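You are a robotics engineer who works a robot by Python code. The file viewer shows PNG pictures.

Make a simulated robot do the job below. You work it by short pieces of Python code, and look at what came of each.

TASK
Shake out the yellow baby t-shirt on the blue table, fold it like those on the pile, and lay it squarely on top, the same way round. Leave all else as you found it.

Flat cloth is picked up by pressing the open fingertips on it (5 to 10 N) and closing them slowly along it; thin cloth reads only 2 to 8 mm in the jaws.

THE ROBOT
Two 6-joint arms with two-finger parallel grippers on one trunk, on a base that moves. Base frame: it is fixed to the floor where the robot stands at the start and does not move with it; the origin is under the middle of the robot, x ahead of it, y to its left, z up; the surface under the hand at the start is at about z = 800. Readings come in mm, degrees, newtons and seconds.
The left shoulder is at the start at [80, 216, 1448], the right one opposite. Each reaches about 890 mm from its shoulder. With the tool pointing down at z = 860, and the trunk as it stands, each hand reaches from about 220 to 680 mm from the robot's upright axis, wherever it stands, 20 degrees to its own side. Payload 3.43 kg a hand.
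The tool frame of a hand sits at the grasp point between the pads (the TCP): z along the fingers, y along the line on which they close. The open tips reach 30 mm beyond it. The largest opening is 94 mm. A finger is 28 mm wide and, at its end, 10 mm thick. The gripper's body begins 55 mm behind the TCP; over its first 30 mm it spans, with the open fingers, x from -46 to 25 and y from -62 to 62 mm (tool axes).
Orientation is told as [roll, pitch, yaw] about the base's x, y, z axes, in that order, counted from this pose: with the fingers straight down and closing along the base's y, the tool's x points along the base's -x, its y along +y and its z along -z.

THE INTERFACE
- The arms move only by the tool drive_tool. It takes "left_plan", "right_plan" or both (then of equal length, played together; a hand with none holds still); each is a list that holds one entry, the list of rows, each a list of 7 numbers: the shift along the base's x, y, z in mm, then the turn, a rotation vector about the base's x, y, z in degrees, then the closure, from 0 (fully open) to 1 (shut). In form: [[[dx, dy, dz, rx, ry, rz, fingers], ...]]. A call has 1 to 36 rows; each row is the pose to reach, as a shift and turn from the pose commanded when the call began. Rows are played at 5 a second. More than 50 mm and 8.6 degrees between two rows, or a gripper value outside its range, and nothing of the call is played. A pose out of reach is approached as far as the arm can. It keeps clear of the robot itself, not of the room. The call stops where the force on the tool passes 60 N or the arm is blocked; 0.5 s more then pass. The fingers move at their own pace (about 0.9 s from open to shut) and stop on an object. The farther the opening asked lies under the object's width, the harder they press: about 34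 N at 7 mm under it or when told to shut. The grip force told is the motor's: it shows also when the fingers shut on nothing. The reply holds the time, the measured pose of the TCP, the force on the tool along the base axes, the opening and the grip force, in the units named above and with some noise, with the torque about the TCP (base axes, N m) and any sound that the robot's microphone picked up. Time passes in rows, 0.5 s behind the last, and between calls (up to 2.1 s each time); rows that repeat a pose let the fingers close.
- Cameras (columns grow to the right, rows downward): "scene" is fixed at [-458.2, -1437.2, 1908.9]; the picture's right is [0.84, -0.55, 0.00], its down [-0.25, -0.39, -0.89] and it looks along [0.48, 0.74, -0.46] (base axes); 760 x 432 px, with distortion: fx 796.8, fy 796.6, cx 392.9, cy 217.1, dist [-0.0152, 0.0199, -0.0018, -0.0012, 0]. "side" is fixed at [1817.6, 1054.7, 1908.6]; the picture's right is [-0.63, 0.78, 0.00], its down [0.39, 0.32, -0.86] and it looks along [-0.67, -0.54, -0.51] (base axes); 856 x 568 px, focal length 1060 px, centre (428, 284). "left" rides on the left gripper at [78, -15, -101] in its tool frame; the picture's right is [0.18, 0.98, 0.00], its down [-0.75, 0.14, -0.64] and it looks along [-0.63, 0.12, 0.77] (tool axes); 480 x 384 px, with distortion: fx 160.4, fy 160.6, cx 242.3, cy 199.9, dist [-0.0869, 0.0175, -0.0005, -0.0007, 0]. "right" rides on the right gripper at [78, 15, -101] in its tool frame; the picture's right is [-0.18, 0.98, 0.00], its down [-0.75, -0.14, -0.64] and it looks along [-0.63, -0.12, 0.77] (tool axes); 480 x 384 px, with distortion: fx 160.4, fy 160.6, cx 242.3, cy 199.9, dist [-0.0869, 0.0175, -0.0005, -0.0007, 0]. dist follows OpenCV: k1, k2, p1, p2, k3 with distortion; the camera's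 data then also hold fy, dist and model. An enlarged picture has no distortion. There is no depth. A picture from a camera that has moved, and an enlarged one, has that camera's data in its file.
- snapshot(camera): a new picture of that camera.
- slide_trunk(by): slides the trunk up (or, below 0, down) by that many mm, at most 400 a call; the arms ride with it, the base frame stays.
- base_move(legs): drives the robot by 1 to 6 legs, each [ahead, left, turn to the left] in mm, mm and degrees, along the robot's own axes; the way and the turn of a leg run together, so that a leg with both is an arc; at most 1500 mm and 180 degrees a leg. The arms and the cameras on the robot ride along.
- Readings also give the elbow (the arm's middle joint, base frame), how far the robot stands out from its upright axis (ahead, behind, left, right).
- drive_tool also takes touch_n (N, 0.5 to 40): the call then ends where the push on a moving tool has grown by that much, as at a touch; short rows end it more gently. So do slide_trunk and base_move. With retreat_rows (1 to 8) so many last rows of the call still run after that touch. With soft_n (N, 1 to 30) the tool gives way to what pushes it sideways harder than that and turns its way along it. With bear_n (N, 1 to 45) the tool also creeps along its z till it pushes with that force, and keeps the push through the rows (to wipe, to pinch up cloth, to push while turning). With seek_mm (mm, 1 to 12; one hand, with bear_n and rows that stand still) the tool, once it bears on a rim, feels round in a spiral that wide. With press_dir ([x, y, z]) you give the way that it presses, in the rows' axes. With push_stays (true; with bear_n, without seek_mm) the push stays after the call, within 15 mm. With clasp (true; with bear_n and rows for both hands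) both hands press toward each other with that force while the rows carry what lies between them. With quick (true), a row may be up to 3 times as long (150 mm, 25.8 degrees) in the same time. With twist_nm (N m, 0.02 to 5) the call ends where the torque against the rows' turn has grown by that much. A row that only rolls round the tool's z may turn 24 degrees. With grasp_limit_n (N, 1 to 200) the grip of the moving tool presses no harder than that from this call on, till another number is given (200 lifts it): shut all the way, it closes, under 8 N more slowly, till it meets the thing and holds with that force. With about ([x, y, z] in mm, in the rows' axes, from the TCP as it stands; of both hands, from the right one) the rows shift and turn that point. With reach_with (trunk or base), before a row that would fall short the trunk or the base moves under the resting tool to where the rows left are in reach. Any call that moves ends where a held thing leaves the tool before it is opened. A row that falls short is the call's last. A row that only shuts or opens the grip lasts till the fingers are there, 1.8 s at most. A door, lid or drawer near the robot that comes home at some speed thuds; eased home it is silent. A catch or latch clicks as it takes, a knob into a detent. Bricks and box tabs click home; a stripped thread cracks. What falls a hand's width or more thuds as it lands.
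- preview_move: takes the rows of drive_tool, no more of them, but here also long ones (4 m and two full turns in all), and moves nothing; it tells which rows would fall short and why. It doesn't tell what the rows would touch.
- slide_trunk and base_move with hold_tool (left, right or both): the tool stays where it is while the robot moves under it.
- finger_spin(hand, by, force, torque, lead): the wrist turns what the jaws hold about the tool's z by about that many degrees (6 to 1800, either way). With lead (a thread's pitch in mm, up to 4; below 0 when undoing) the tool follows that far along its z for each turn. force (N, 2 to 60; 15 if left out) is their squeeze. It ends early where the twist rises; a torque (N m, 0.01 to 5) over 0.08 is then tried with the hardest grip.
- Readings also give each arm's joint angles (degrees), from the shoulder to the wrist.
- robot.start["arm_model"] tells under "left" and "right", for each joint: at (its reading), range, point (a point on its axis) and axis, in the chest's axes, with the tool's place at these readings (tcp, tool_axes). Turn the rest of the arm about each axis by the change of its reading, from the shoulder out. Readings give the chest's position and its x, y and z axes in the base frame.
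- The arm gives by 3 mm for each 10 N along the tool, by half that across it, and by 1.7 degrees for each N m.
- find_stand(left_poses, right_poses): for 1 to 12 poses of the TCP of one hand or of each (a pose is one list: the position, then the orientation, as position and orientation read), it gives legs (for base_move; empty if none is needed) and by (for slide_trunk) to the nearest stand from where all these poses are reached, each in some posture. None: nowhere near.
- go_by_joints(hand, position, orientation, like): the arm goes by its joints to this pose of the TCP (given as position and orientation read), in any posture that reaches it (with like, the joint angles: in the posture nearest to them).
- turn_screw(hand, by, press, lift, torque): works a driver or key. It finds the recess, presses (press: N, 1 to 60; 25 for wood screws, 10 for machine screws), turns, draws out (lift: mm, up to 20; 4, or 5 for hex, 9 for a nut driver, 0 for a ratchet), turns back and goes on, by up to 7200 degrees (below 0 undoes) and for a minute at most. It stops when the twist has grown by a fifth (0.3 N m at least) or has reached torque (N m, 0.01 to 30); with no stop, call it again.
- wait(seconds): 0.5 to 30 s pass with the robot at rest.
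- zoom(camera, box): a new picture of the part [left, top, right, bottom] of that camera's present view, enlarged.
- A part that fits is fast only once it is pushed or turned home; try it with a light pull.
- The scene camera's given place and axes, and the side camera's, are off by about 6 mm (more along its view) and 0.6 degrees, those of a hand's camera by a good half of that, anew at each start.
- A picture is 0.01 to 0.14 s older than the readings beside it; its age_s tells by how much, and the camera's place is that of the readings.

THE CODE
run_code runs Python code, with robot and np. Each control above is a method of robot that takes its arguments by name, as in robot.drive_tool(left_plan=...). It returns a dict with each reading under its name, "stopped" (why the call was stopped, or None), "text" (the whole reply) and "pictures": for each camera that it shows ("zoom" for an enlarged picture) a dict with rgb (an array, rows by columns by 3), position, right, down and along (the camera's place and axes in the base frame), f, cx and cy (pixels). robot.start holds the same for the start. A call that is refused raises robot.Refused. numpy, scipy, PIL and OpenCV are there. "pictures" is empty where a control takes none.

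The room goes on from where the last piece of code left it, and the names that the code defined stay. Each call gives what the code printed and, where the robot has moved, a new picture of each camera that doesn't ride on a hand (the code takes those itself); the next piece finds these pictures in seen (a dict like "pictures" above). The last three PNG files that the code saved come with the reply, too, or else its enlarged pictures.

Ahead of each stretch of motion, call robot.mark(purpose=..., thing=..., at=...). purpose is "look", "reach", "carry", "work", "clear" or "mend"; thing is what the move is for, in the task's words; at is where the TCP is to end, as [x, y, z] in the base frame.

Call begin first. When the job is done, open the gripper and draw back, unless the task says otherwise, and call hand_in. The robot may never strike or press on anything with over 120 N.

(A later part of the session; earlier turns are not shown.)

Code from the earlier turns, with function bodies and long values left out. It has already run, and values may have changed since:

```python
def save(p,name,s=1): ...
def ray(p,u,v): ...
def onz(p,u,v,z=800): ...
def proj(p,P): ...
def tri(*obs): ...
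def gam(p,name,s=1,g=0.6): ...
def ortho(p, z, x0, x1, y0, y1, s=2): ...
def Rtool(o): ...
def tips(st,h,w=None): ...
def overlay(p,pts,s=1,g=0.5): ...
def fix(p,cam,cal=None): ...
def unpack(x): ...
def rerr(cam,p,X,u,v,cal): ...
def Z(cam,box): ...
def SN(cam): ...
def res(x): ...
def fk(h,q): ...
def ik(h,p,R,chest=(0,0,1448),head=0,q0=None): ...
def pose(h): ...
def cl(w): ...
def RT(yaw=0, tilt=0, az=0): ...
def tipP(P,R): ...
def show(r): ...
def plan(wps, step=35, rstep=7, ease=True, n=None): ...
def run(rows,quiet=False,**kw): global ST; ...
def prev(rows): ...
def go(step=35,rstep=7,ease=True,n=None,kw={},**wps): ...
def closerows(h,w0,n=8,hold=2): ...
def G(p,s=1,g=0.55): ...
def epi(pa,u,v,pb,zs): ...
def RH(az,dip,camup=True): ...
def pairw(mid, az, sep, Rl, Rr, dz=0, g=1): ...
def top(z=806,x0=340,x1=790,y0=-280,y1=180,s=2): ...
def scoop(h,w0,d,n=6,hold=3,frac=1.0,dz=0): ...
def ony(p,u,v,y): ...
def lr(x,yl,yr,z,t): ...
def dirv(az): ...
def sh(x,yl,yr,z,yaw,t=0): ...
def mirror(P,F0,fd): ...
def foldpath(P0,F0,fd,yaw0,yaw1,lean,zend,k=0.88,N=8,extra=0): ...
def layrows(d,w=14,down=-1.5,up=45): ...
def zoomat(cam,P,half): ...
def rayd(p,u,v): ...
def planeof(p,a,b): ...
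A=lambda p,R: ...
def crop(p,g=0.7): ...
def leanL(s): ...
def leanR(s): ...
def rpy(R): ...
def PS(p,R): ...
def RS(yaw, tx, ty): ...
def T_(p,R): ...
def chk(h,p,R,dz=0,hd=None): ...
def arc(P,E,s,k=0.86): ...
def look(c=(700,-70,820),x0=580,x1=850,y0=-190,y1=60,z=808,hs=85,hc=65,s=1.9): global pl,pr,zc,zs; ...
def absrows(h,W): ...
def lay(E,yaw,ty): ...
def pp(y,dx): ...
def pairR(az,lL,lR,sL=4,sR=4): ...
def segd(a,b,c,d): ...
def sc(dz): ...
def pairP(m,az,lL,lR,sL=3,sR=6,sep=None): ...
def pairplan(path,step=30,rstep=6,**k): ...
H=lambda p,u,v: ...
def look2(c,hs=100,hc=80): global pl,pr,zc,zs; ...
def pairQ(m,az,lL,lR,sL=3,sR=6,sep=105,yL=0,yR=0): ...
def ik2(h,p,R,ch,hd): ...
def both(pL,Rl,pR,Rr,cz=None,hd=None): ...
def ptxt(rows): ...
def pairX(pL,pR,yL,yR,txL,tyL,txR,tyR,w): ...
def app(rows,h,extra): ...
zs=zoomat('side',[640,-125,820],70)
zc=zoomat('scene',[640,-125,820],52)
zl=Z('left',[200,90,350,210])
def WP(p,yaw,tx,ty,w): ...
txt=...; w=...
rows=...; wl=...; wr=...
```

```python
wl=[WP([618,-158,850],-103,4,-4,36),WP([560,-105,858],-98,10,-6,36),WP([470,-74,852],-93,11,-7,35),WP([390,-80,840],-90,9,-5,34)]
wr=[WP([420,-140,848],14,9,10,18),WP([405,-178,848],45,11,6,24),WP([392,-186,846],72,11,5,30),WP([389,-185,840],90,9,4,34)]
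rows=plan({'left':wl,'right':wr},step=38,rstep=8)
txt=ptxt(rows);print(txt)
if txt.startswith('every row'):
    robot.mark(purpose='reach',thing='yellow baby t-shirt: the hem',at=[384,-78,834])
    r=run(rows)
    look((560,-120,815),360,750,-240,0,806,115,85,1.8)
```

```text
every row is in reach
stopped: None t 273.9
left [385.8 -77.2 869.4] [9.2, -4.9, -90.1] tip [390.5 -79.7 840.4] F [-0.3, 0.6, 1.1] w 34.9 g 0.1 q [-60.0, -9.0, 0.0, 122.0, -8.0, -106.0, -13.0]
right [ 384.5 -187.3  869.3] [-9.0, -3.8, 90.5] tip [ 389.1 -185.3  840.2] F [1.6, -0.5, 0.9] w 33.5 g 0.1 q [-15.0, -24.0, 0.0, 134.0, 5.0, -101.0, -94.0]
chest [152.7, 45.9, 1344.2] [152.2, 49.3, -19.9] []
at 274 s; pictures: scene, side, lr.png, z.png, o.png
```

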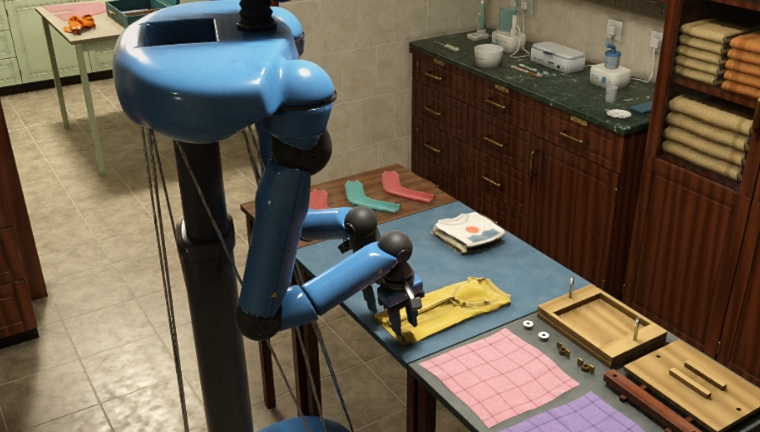

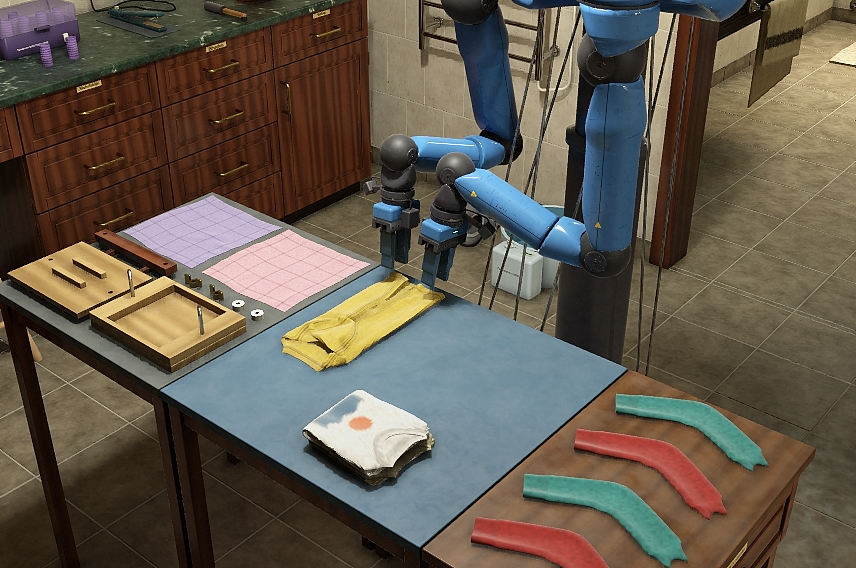

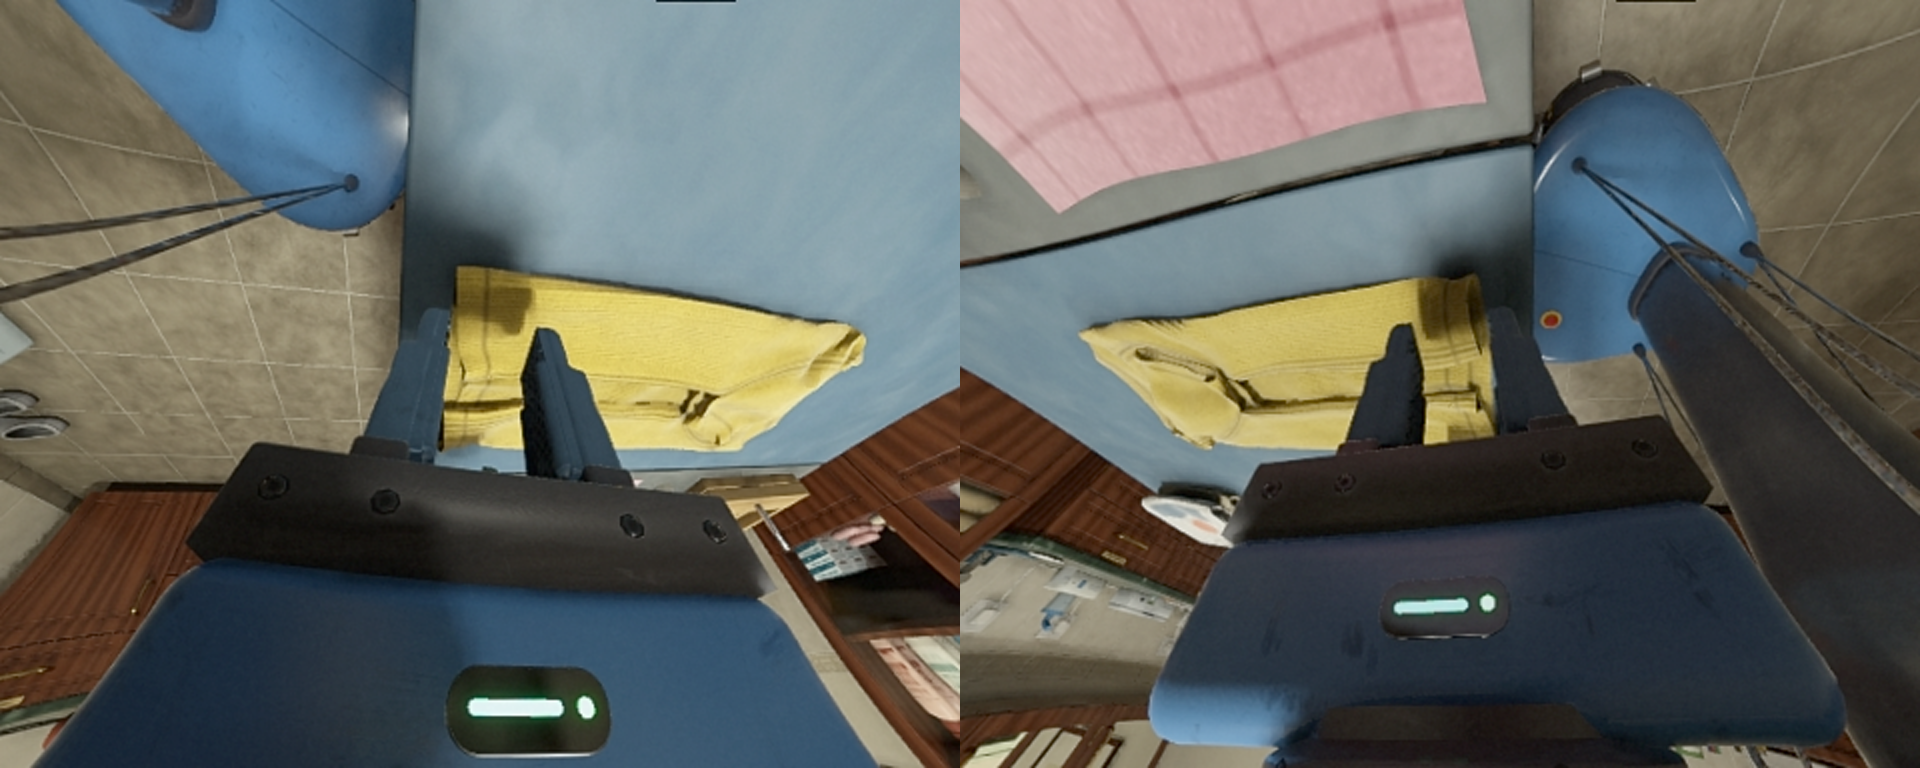

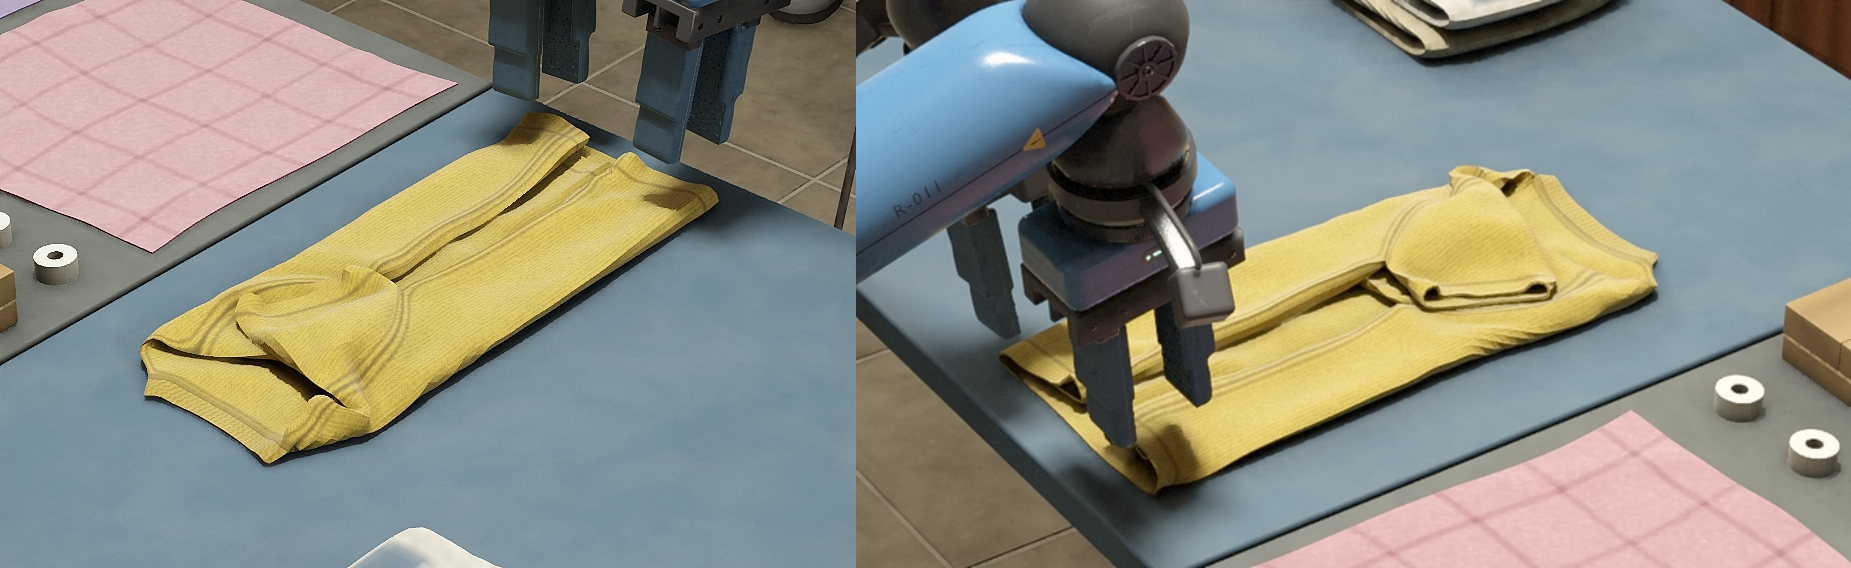

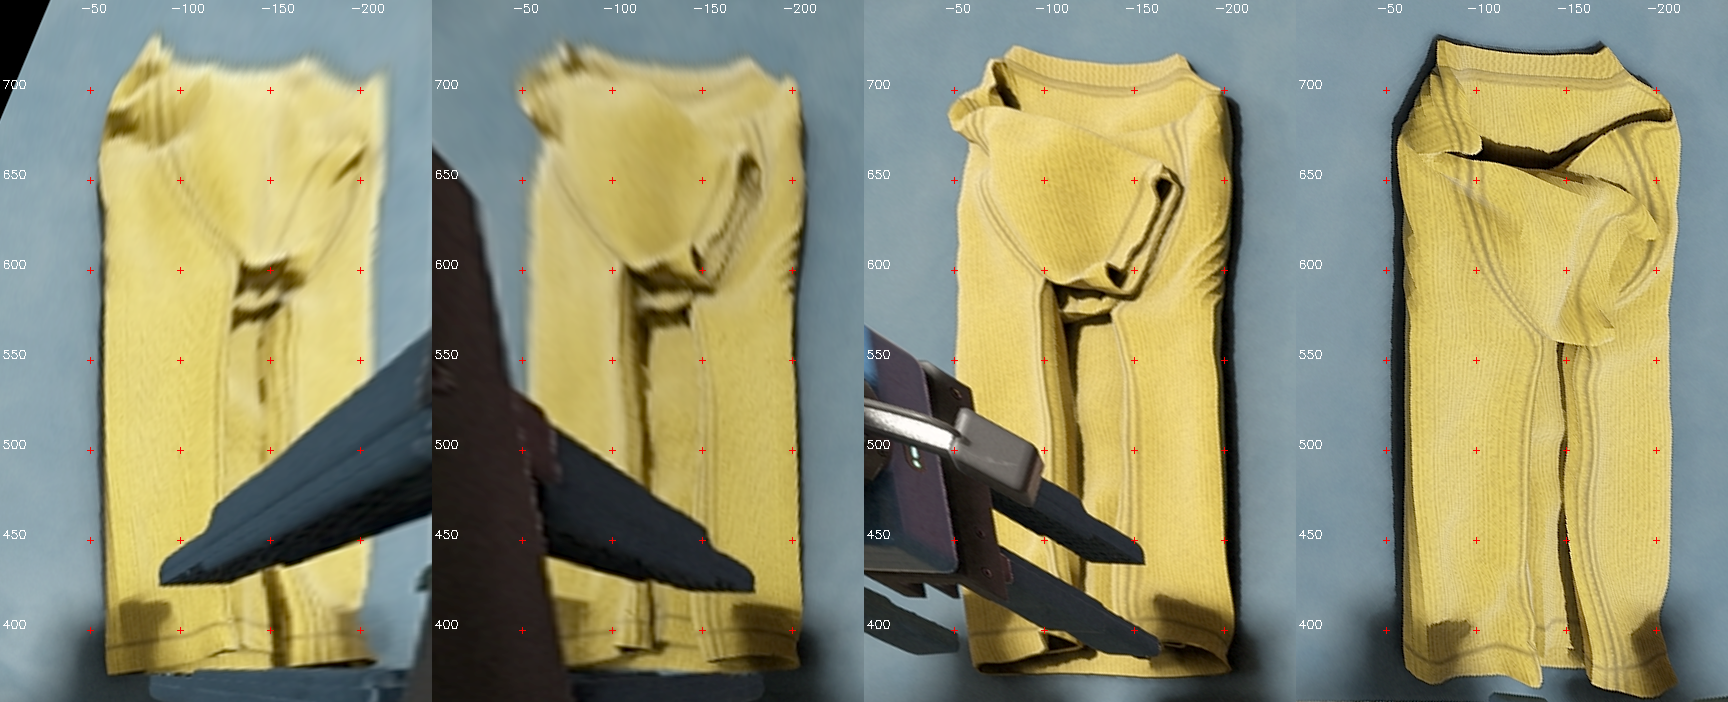

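```python
Rl=RS(-90,8,-4);Rr=RS(90,8,4)
gL=np.array([387,-79,804.4]);gR=np.array([387.5,-184,804.6])
rows=plan({'left':[(T_(gL+[0,0,18],Rl),Rl,cl(33)),(T_(gL,Rl),Rl,cl(33))],'right':[(T_(gR+[0,0,18],Rr),Rr,cl(33)),(T_(gR,Rr),Rr,cl(33))]},step=14)
rows={h:app(rows,h,scoop(h,33,dirv(0),n=6,hold=2,frac=.9,dz=0)) for h in rows}
txt=ptxt(rows);print(len(rows['left']),txt)
if txt.startswith('every row'):
    r=run(rows)
    pl=SN('left');pr=SN('right')
    save({'rgb':np.hstack([crop(pl,.6),crop(pr,.55)])},'lr.png')
    zs=zoomat('side',(410,-130,815),65);gam(zs,'zs.png',1,.6)
    zc=zoomat('scene',(410,-140,815),55);gam(zc,'zc.png',1,.5)
```

```text
13 every row is in reach
stopped: None t 277.0
left [395.8 -77.3 834. ] [7.8, -4.2, -90.5] tip [399.8 -79.5 804.9] F [-2.0, -0.9, 3.4] w 5.2 g 6.2 q [-57.0, -9.0, 0.0, 116.0, -7.0, -101.0, -15.0]
right [ 395.9 -185.1  834.3] [-8.0, -3.9, 90.3] tip [ 400.  -183.1  805.2] F [-0.3, 0.3, 1.5] w 2.7 g 34.7 q [-16.0, -22.0, 0.0, 126.0, 4.0, -96.0, -93.0]
chest [152.3, 46.1, 1344.2] [152.2, 49.3, -19.9] []
at 277 s; pictures: scene, side, lr.png, zs.png, zc.png
```

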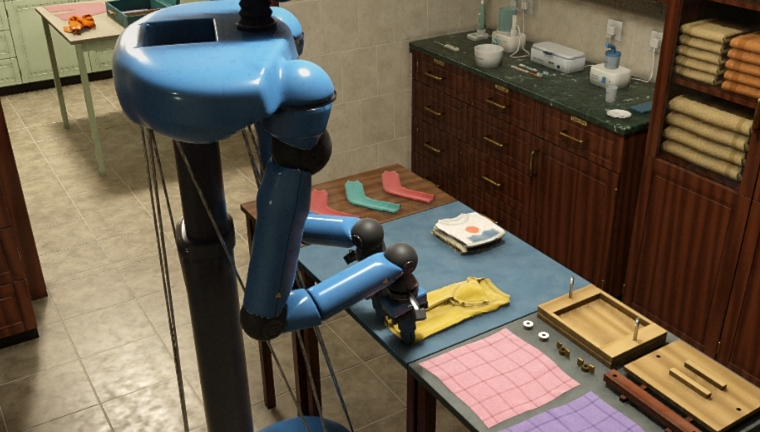

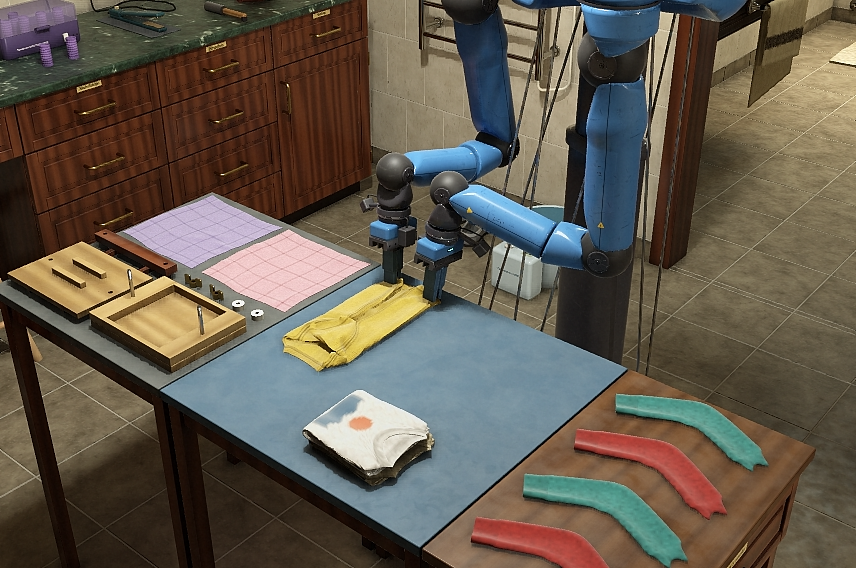

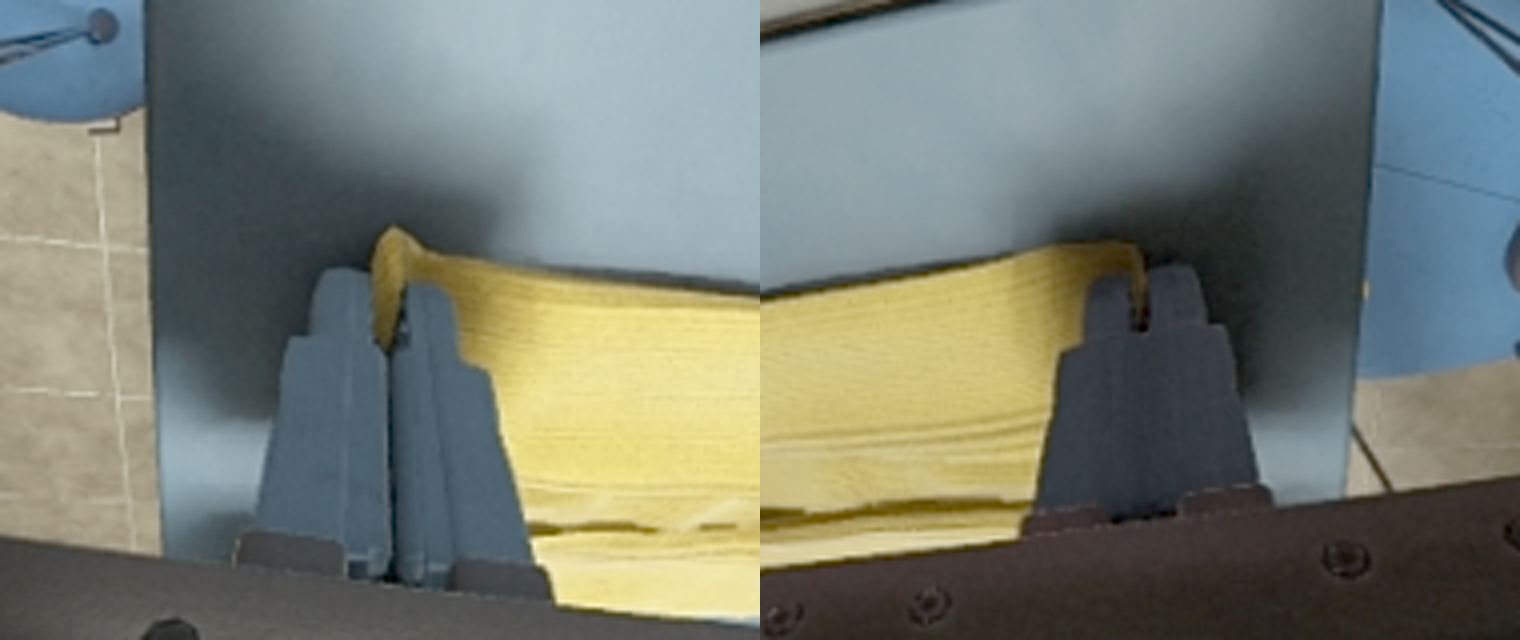

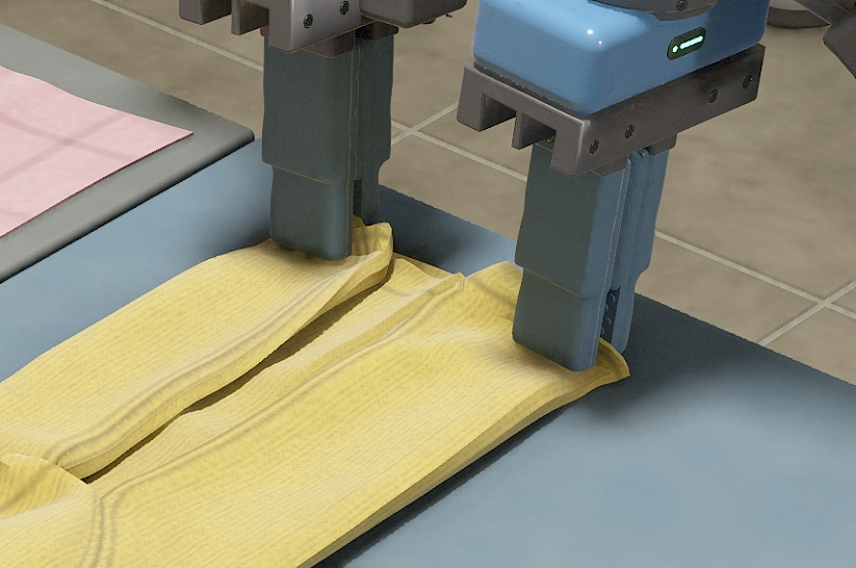

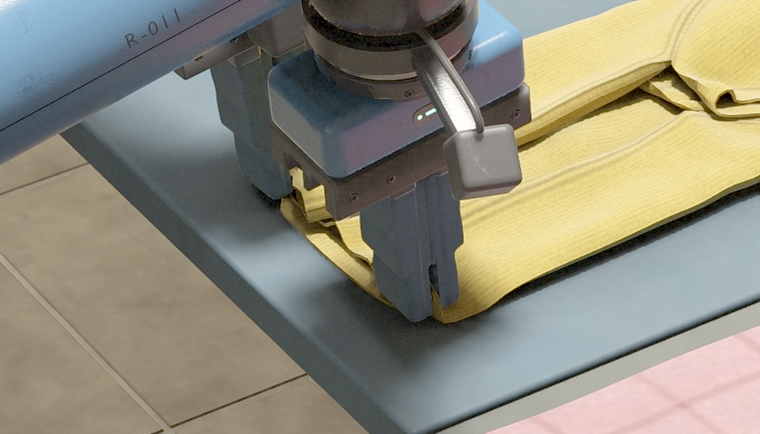

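```python
PL=np.array([399.8,-79.5,804.9]);PR=np.array([400,-183.1,805.2])
EL=np.array([688,-78,820.]);ER=np.array([686,-182,819.])
ss=np.arange(1,10)/10;tx=np.interp(ss,[0,.2,.45,.7,.9,1],[8,14,24,16,5,2])
wl=[];wr=[]
for s,t in zip(ss,tx):
    Rl=RS(-90,t,-4-5*np.sin(np.pi*s));Rr=RS(90,t,4-3*np.sin(np.pi*s))
    wl.append((T_(arc(PL,EL,s),Rl),Rl,1));wr.append((T_(arc(PR,ER,s),Rr),Rr,1))
rows=plan({'left':wl,'right':wr},step=30,rstep=5)
txt=ptxt(rows);print(len(rows['left']),txt)
if txt.startswith('every row'):
    robot.mark(purpose='work',thing='yellow baby t-shirt: fold in half, hem to collar',at=T_(EL,RS(-90,2,-4)).round().tolist())
    r=run(rows)
    look((640,-130,825),520,770,-240,10,806,85,65,1.9)
```

```text
14 every row is in reach
stopped: None t 280.4
left [678.8 -74.3 885.2] [5.1, -5.7, -90.1] tip [681.4 -77.2 856. ] F [-0.6, -0.5, 0.0] w 3.1 g 34.1 q [-18.0, 17.0, 0.0, 94.0, 2.0, -103.0, -52.0]
right [ 676.5 -183.8  884.2] [-5.2, -3.2, 90.1] tip [ 679.2 -182.2  854.9] F [-0.9, 2.8, -0.2] w 2.7 g 34.2 q [-18.0, 25.0, 0.0, 81.0, 3.0, -102.0, -90.0]
chest [152.3, 46.2, 1344.2] [152.1, 49.3, -19.9] []
at 280 s; pictures: scene, side, lr.png, z.png, o.png
```

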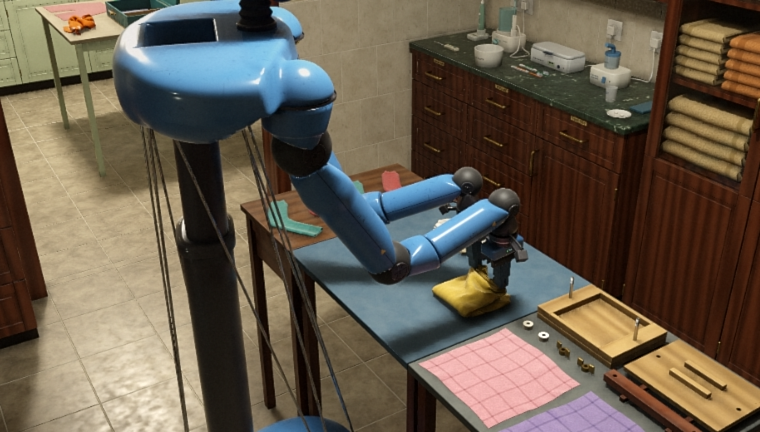

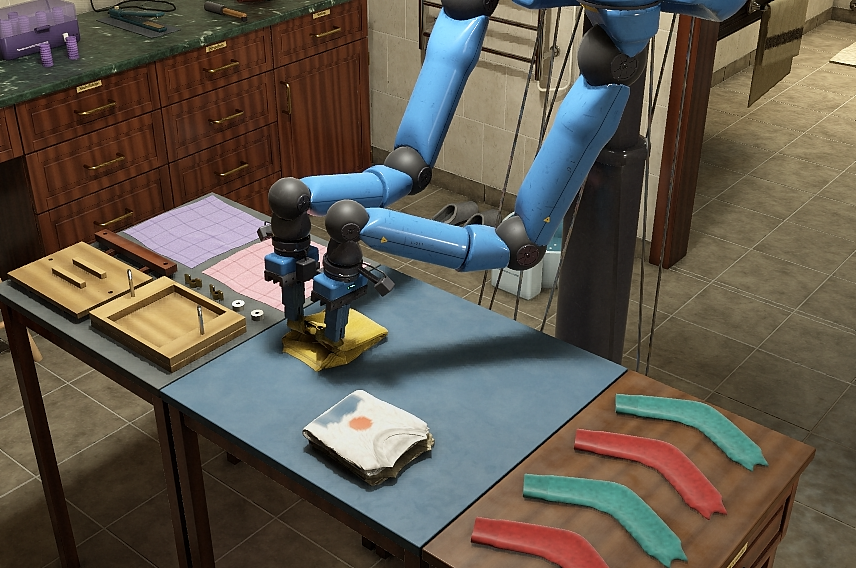

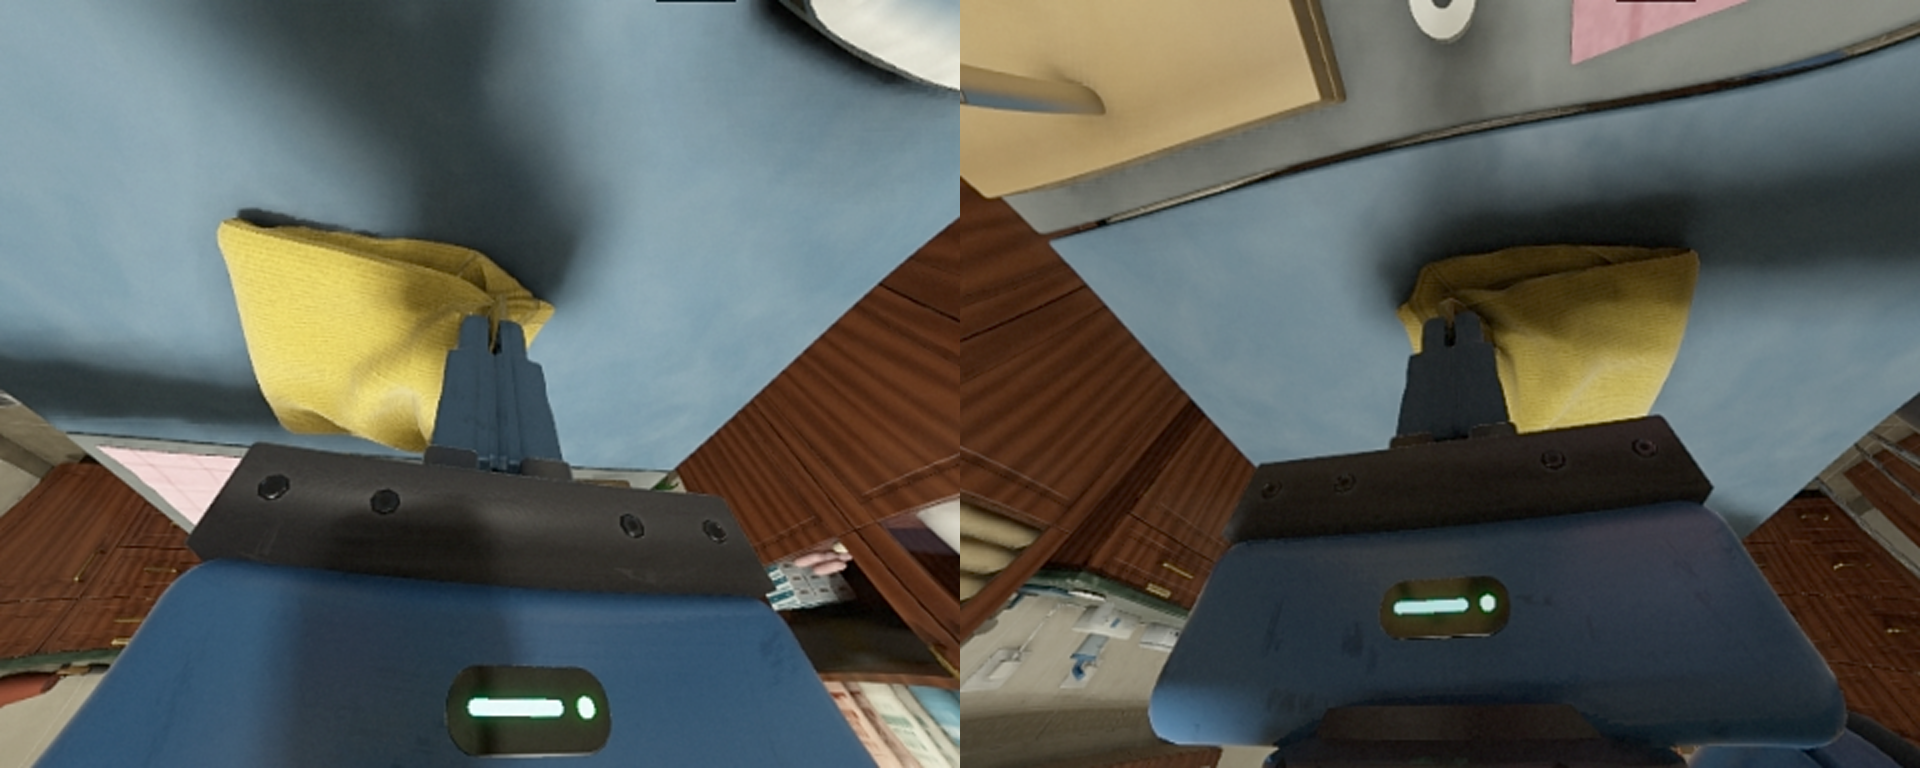

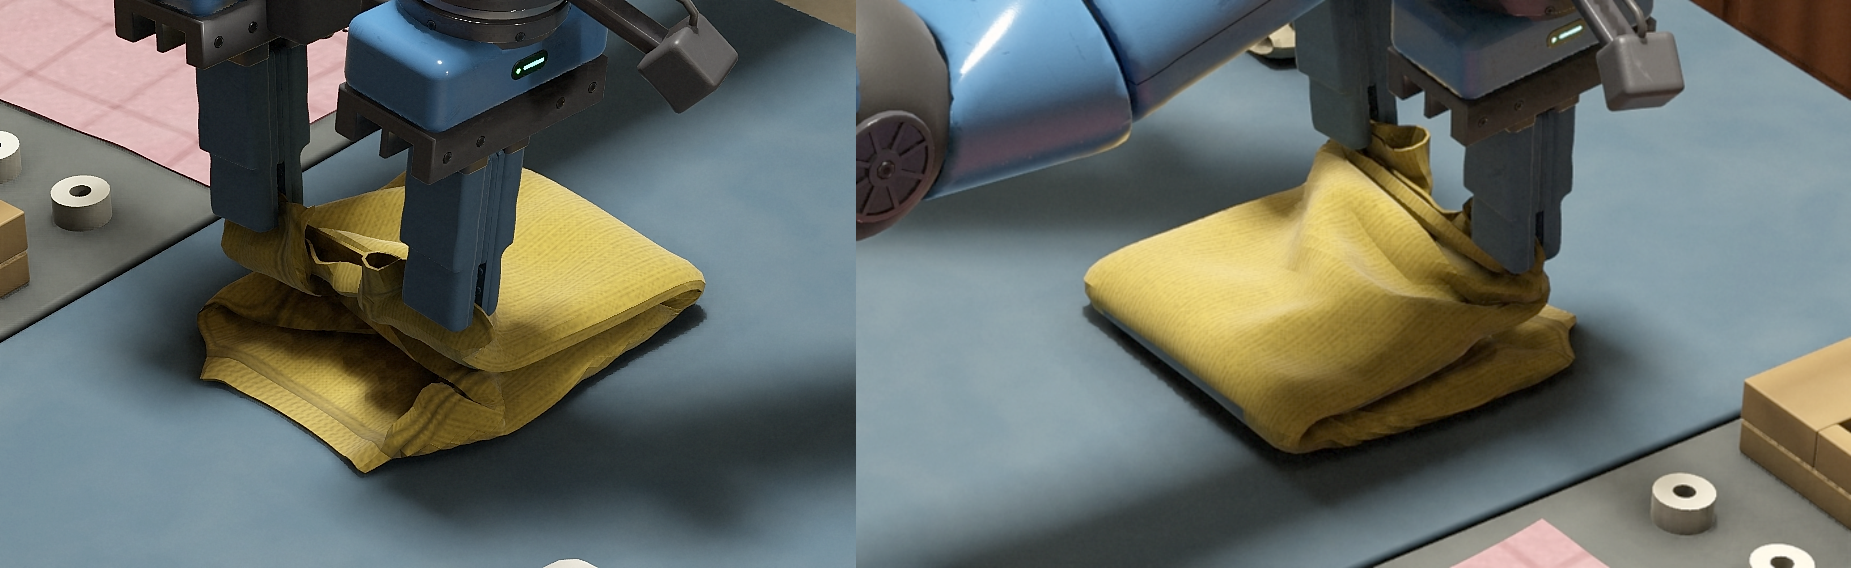

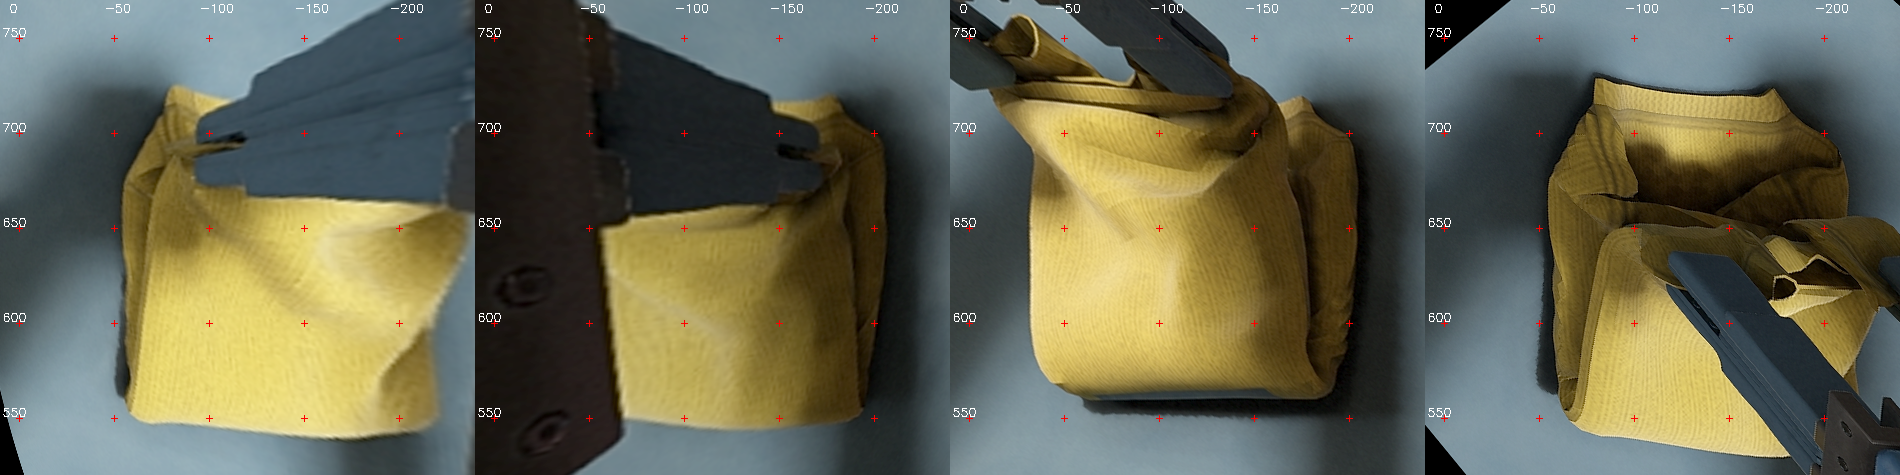

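```python
EL=np.array([689,-77,819.]);ER=np.array([686,-183,818.])
Rl=RS(-90,0,-4);Rr=RS(90,0,4)
rows=plan({'left':[(T_(EL+[-2,0,16],Rl),Rl,1),(T_(EL,Rl),Rl,1)],'right':[(T_(ER+[-2,0,16],Rr),Rr,1),(T_(ER,Rr),Rr,1)]},step=14)
d=dirv(0);z=np.array([0,0,1.])
def lay(E,yaw,ty):
    return [(E+o,RS(yaw,t,ty),cl(16)) for o,t in [(0*d,0),(0*d,0),(d*6+z*6,1),(d*15+z*5,2),(d*19-z*7,3),(d*19-z*7,3),(d*19+z*12,3),(d*8+z*36,3)]]
rows={'left':np.vstack([rows['left'],absrows('left',lay(EL,-90,-4))]),'right':np.vstack([rows['right'],absrows('right',lay(ER,90,4))])}
txt=ptxt(rows);print(len(rows['left']),txt)
if txt.startswith('every row'):
    robot.mark(purpose='work',thing='yellow baby t-shirt: set the hem down at the collar and stroke it flat',at=T_(EL+d*8+z*36,Rl).round().tolist())
    r=run(rows)
    look((650,-130,820),520,770,-240,10,812,75,58,1.9)
```

```text
12 every row is in reach
stopped: None t 283.8
left [695.4 -75.7 884. ] [2.7, -3.6, -90.3] tip [696.8 -77.6 854.6] F [-1.4, -0.5, -0.1] w 15.8 g 0.0 q [-17.0, 21.0, 0.0, 88.0, 1.0, -105.0, -53.0]
right [ 692.8 -185.   883.6] [-2.9, -4.1, 90.0] tip [ 694.3 -182.9  854.2] F [1.6, -1.1, -0.8] w 15.7 g 0.1 q [-18.0, 29.0, 0.0, 75.0, 4.0, -101.0, -91.0]
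chest [153.2, 45.9, 1344.2] [152.1, 49.3, -19.9] []
at 284 s; pictures: scene, side, lr.png, z.png, o.png
```

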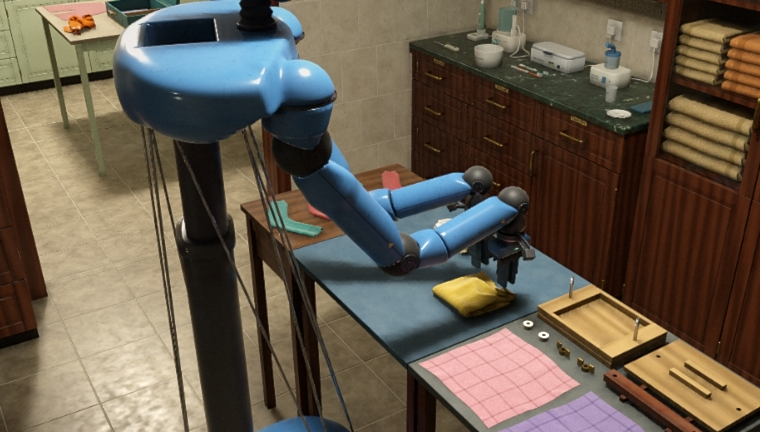

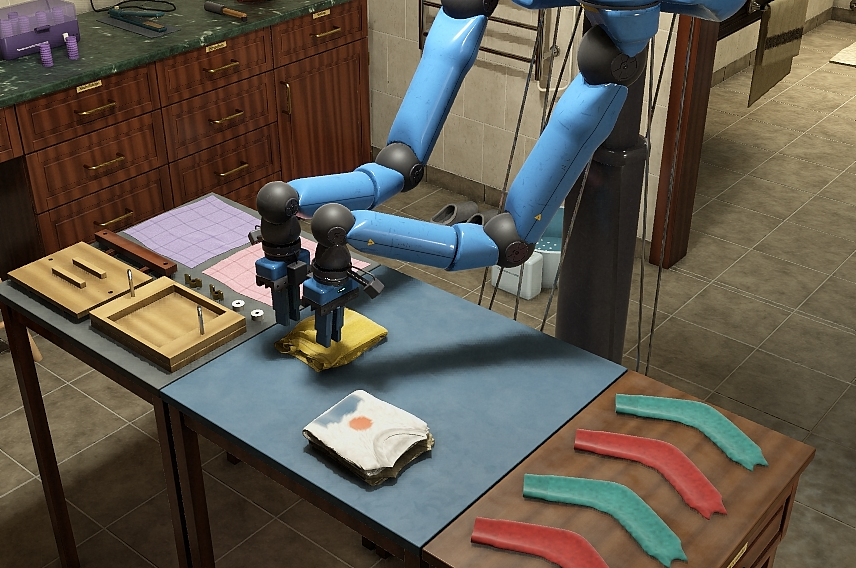

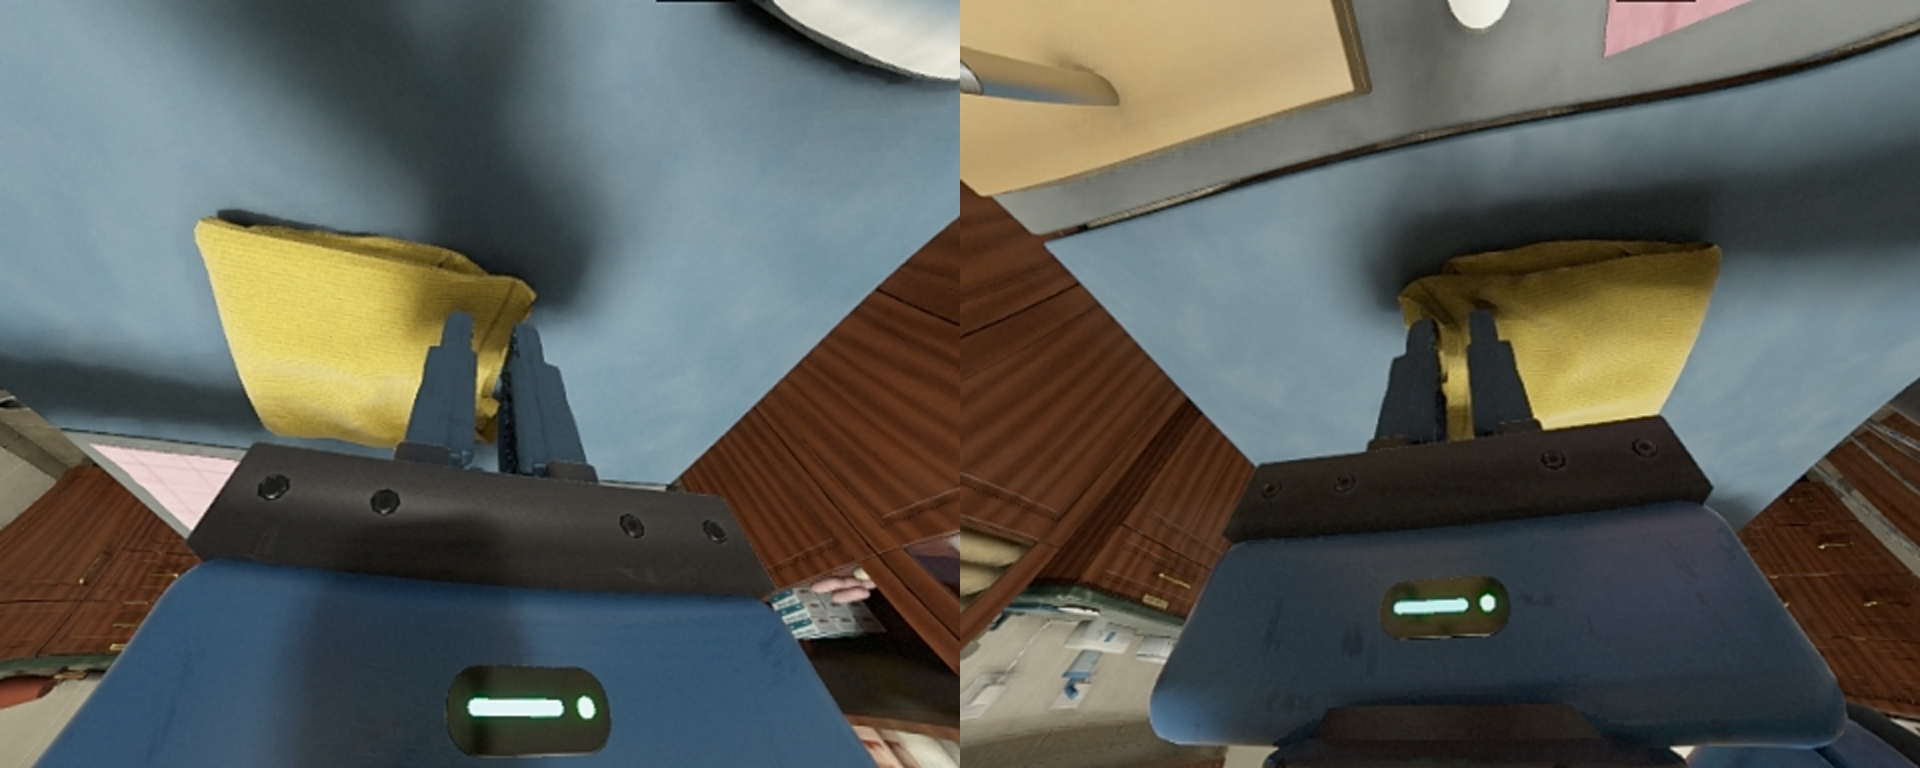

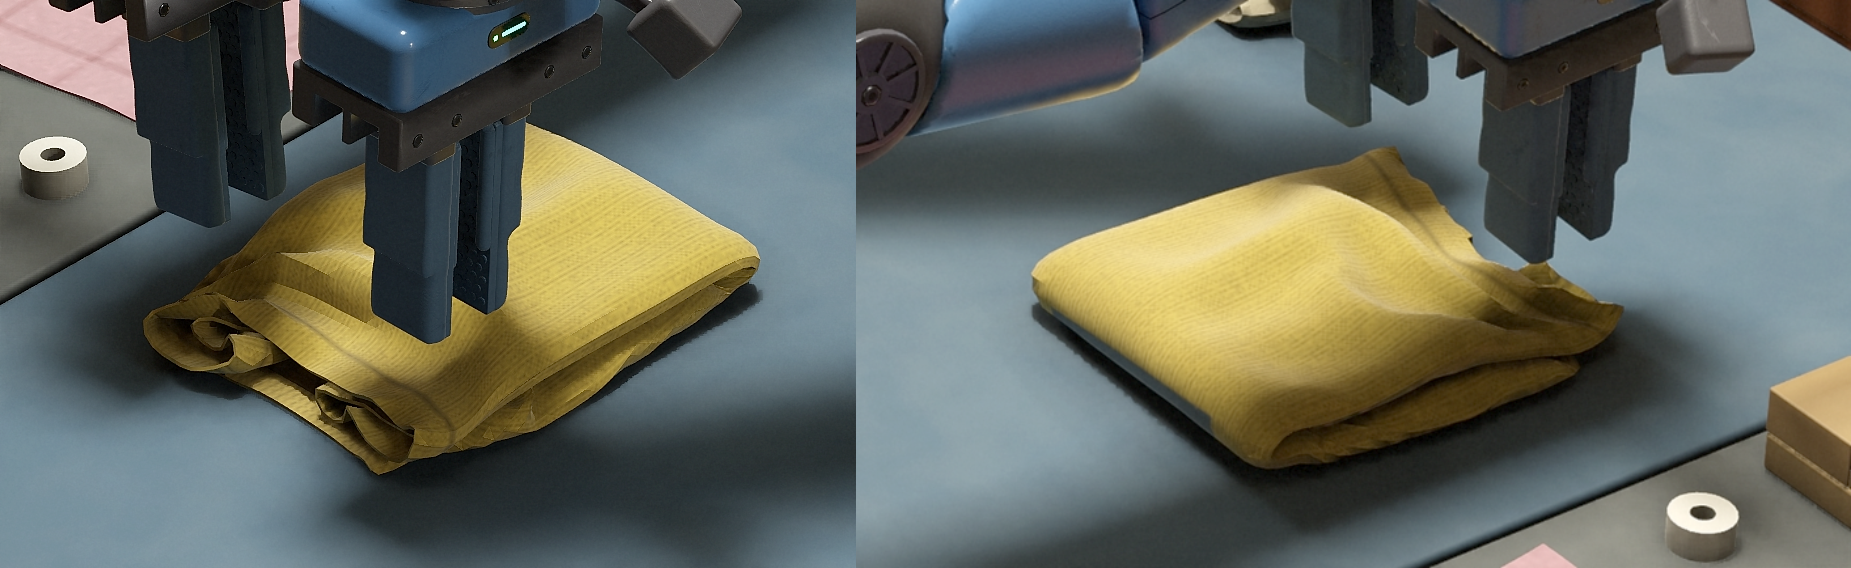

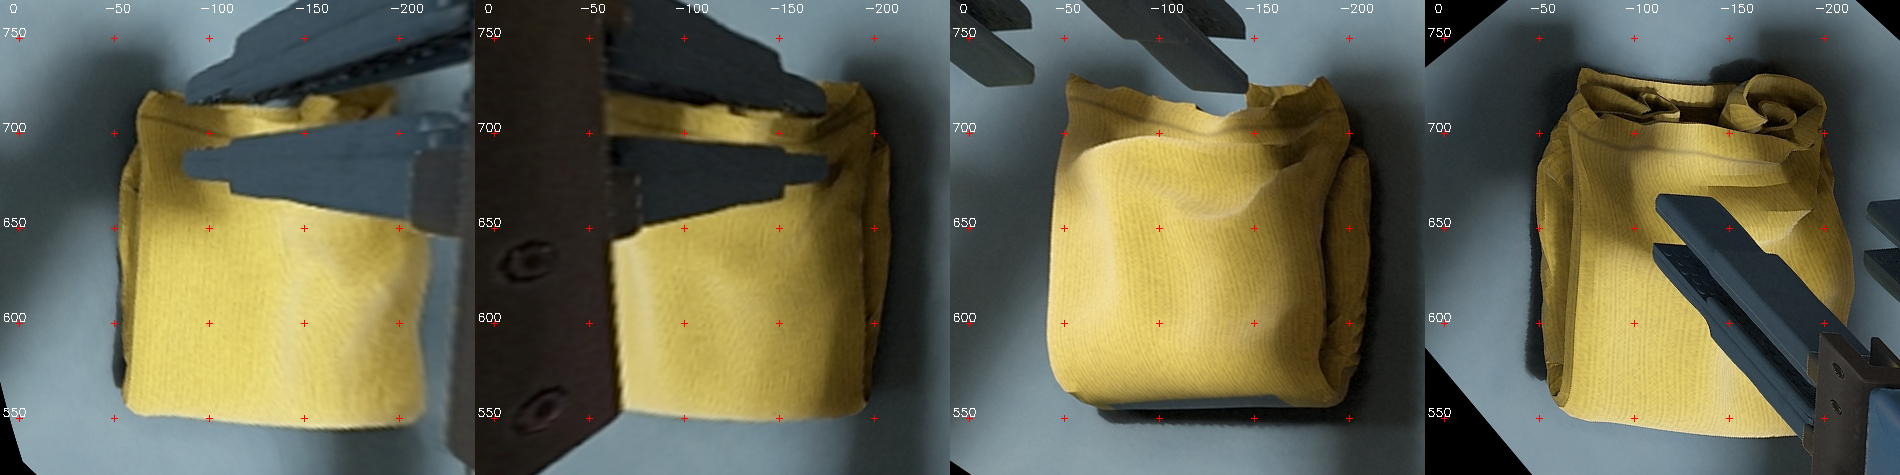

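```python
Rl=RS(-90,3,-4);Rr=RS(90,3,4)
def pp(y,dx): return [[650+dx,y,854],[604+dx,y,842],[597+dx,y,828],[584+dx,y,819],[581+dx,y,811.5]]
wl=[(T_(p,Rl),Rl,cl(16)) for p in pp(-78,0)];wr=[(T_(p,Rr),Rr,cl(16)) for p in pp(-181,-2)]
rows=plan({'left':wl,'right':wr},step=20)
for h in rows: rows[h]=np.vstack([rows[h],rows[h][-1:]])
txt=ptxt(rows);print(len(rows['left']),txt)
if txt.startswith('every row'):
    robot.mark(purpose='work',thing='yellow baby t-shirt: press the half fold flat',at=wl[-1][0].round().tolist())
    r=run(rows)
    zs=zoomat('side',[680,-130,815],70); zc=zoomat('scene',[660,-130,815],55)
    gam(zs,'zs.png',2,0.55); gam(zc,'zc.png',1,0.55)
    pl=SN('left');pr=SN('right')
    save({'rgb':np.hstack([G({'rgb':ortho(p,806,520,770,-240,10,1.9)},1,0.7) for p in (pl,pr,zc,zs)])},'o.png')
```

```text
9 every row is in reach
stopped: None t 285.9
left [579.8 -75.9 841.5] [3.0, -4.3, -89.8] tip [581.4 -78.1 812.1] F [0.1, -1.0, 2.3] w 15.8 g 0.0 q [-27.0, 6.0, 0.0, 101.0, 1.0, -102.0, -43.0]
right [ 577.8 -183.7  841. ] [-2.9, -4.1, 90.0] tip [ 579.3 -181.6  811.6] F [1.8, -0.4, 3.4] w 15.7 g 0.2 q [-18.0, 10.0, 0.0, 96.0, 4.0, -103.0, -91.0]
chest [152.8, 46.1, 1344.3] [152.2, 49.3, -19.9] []
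at 286 s; pictures: scene, side, zs.png, zc.png, o.png
```

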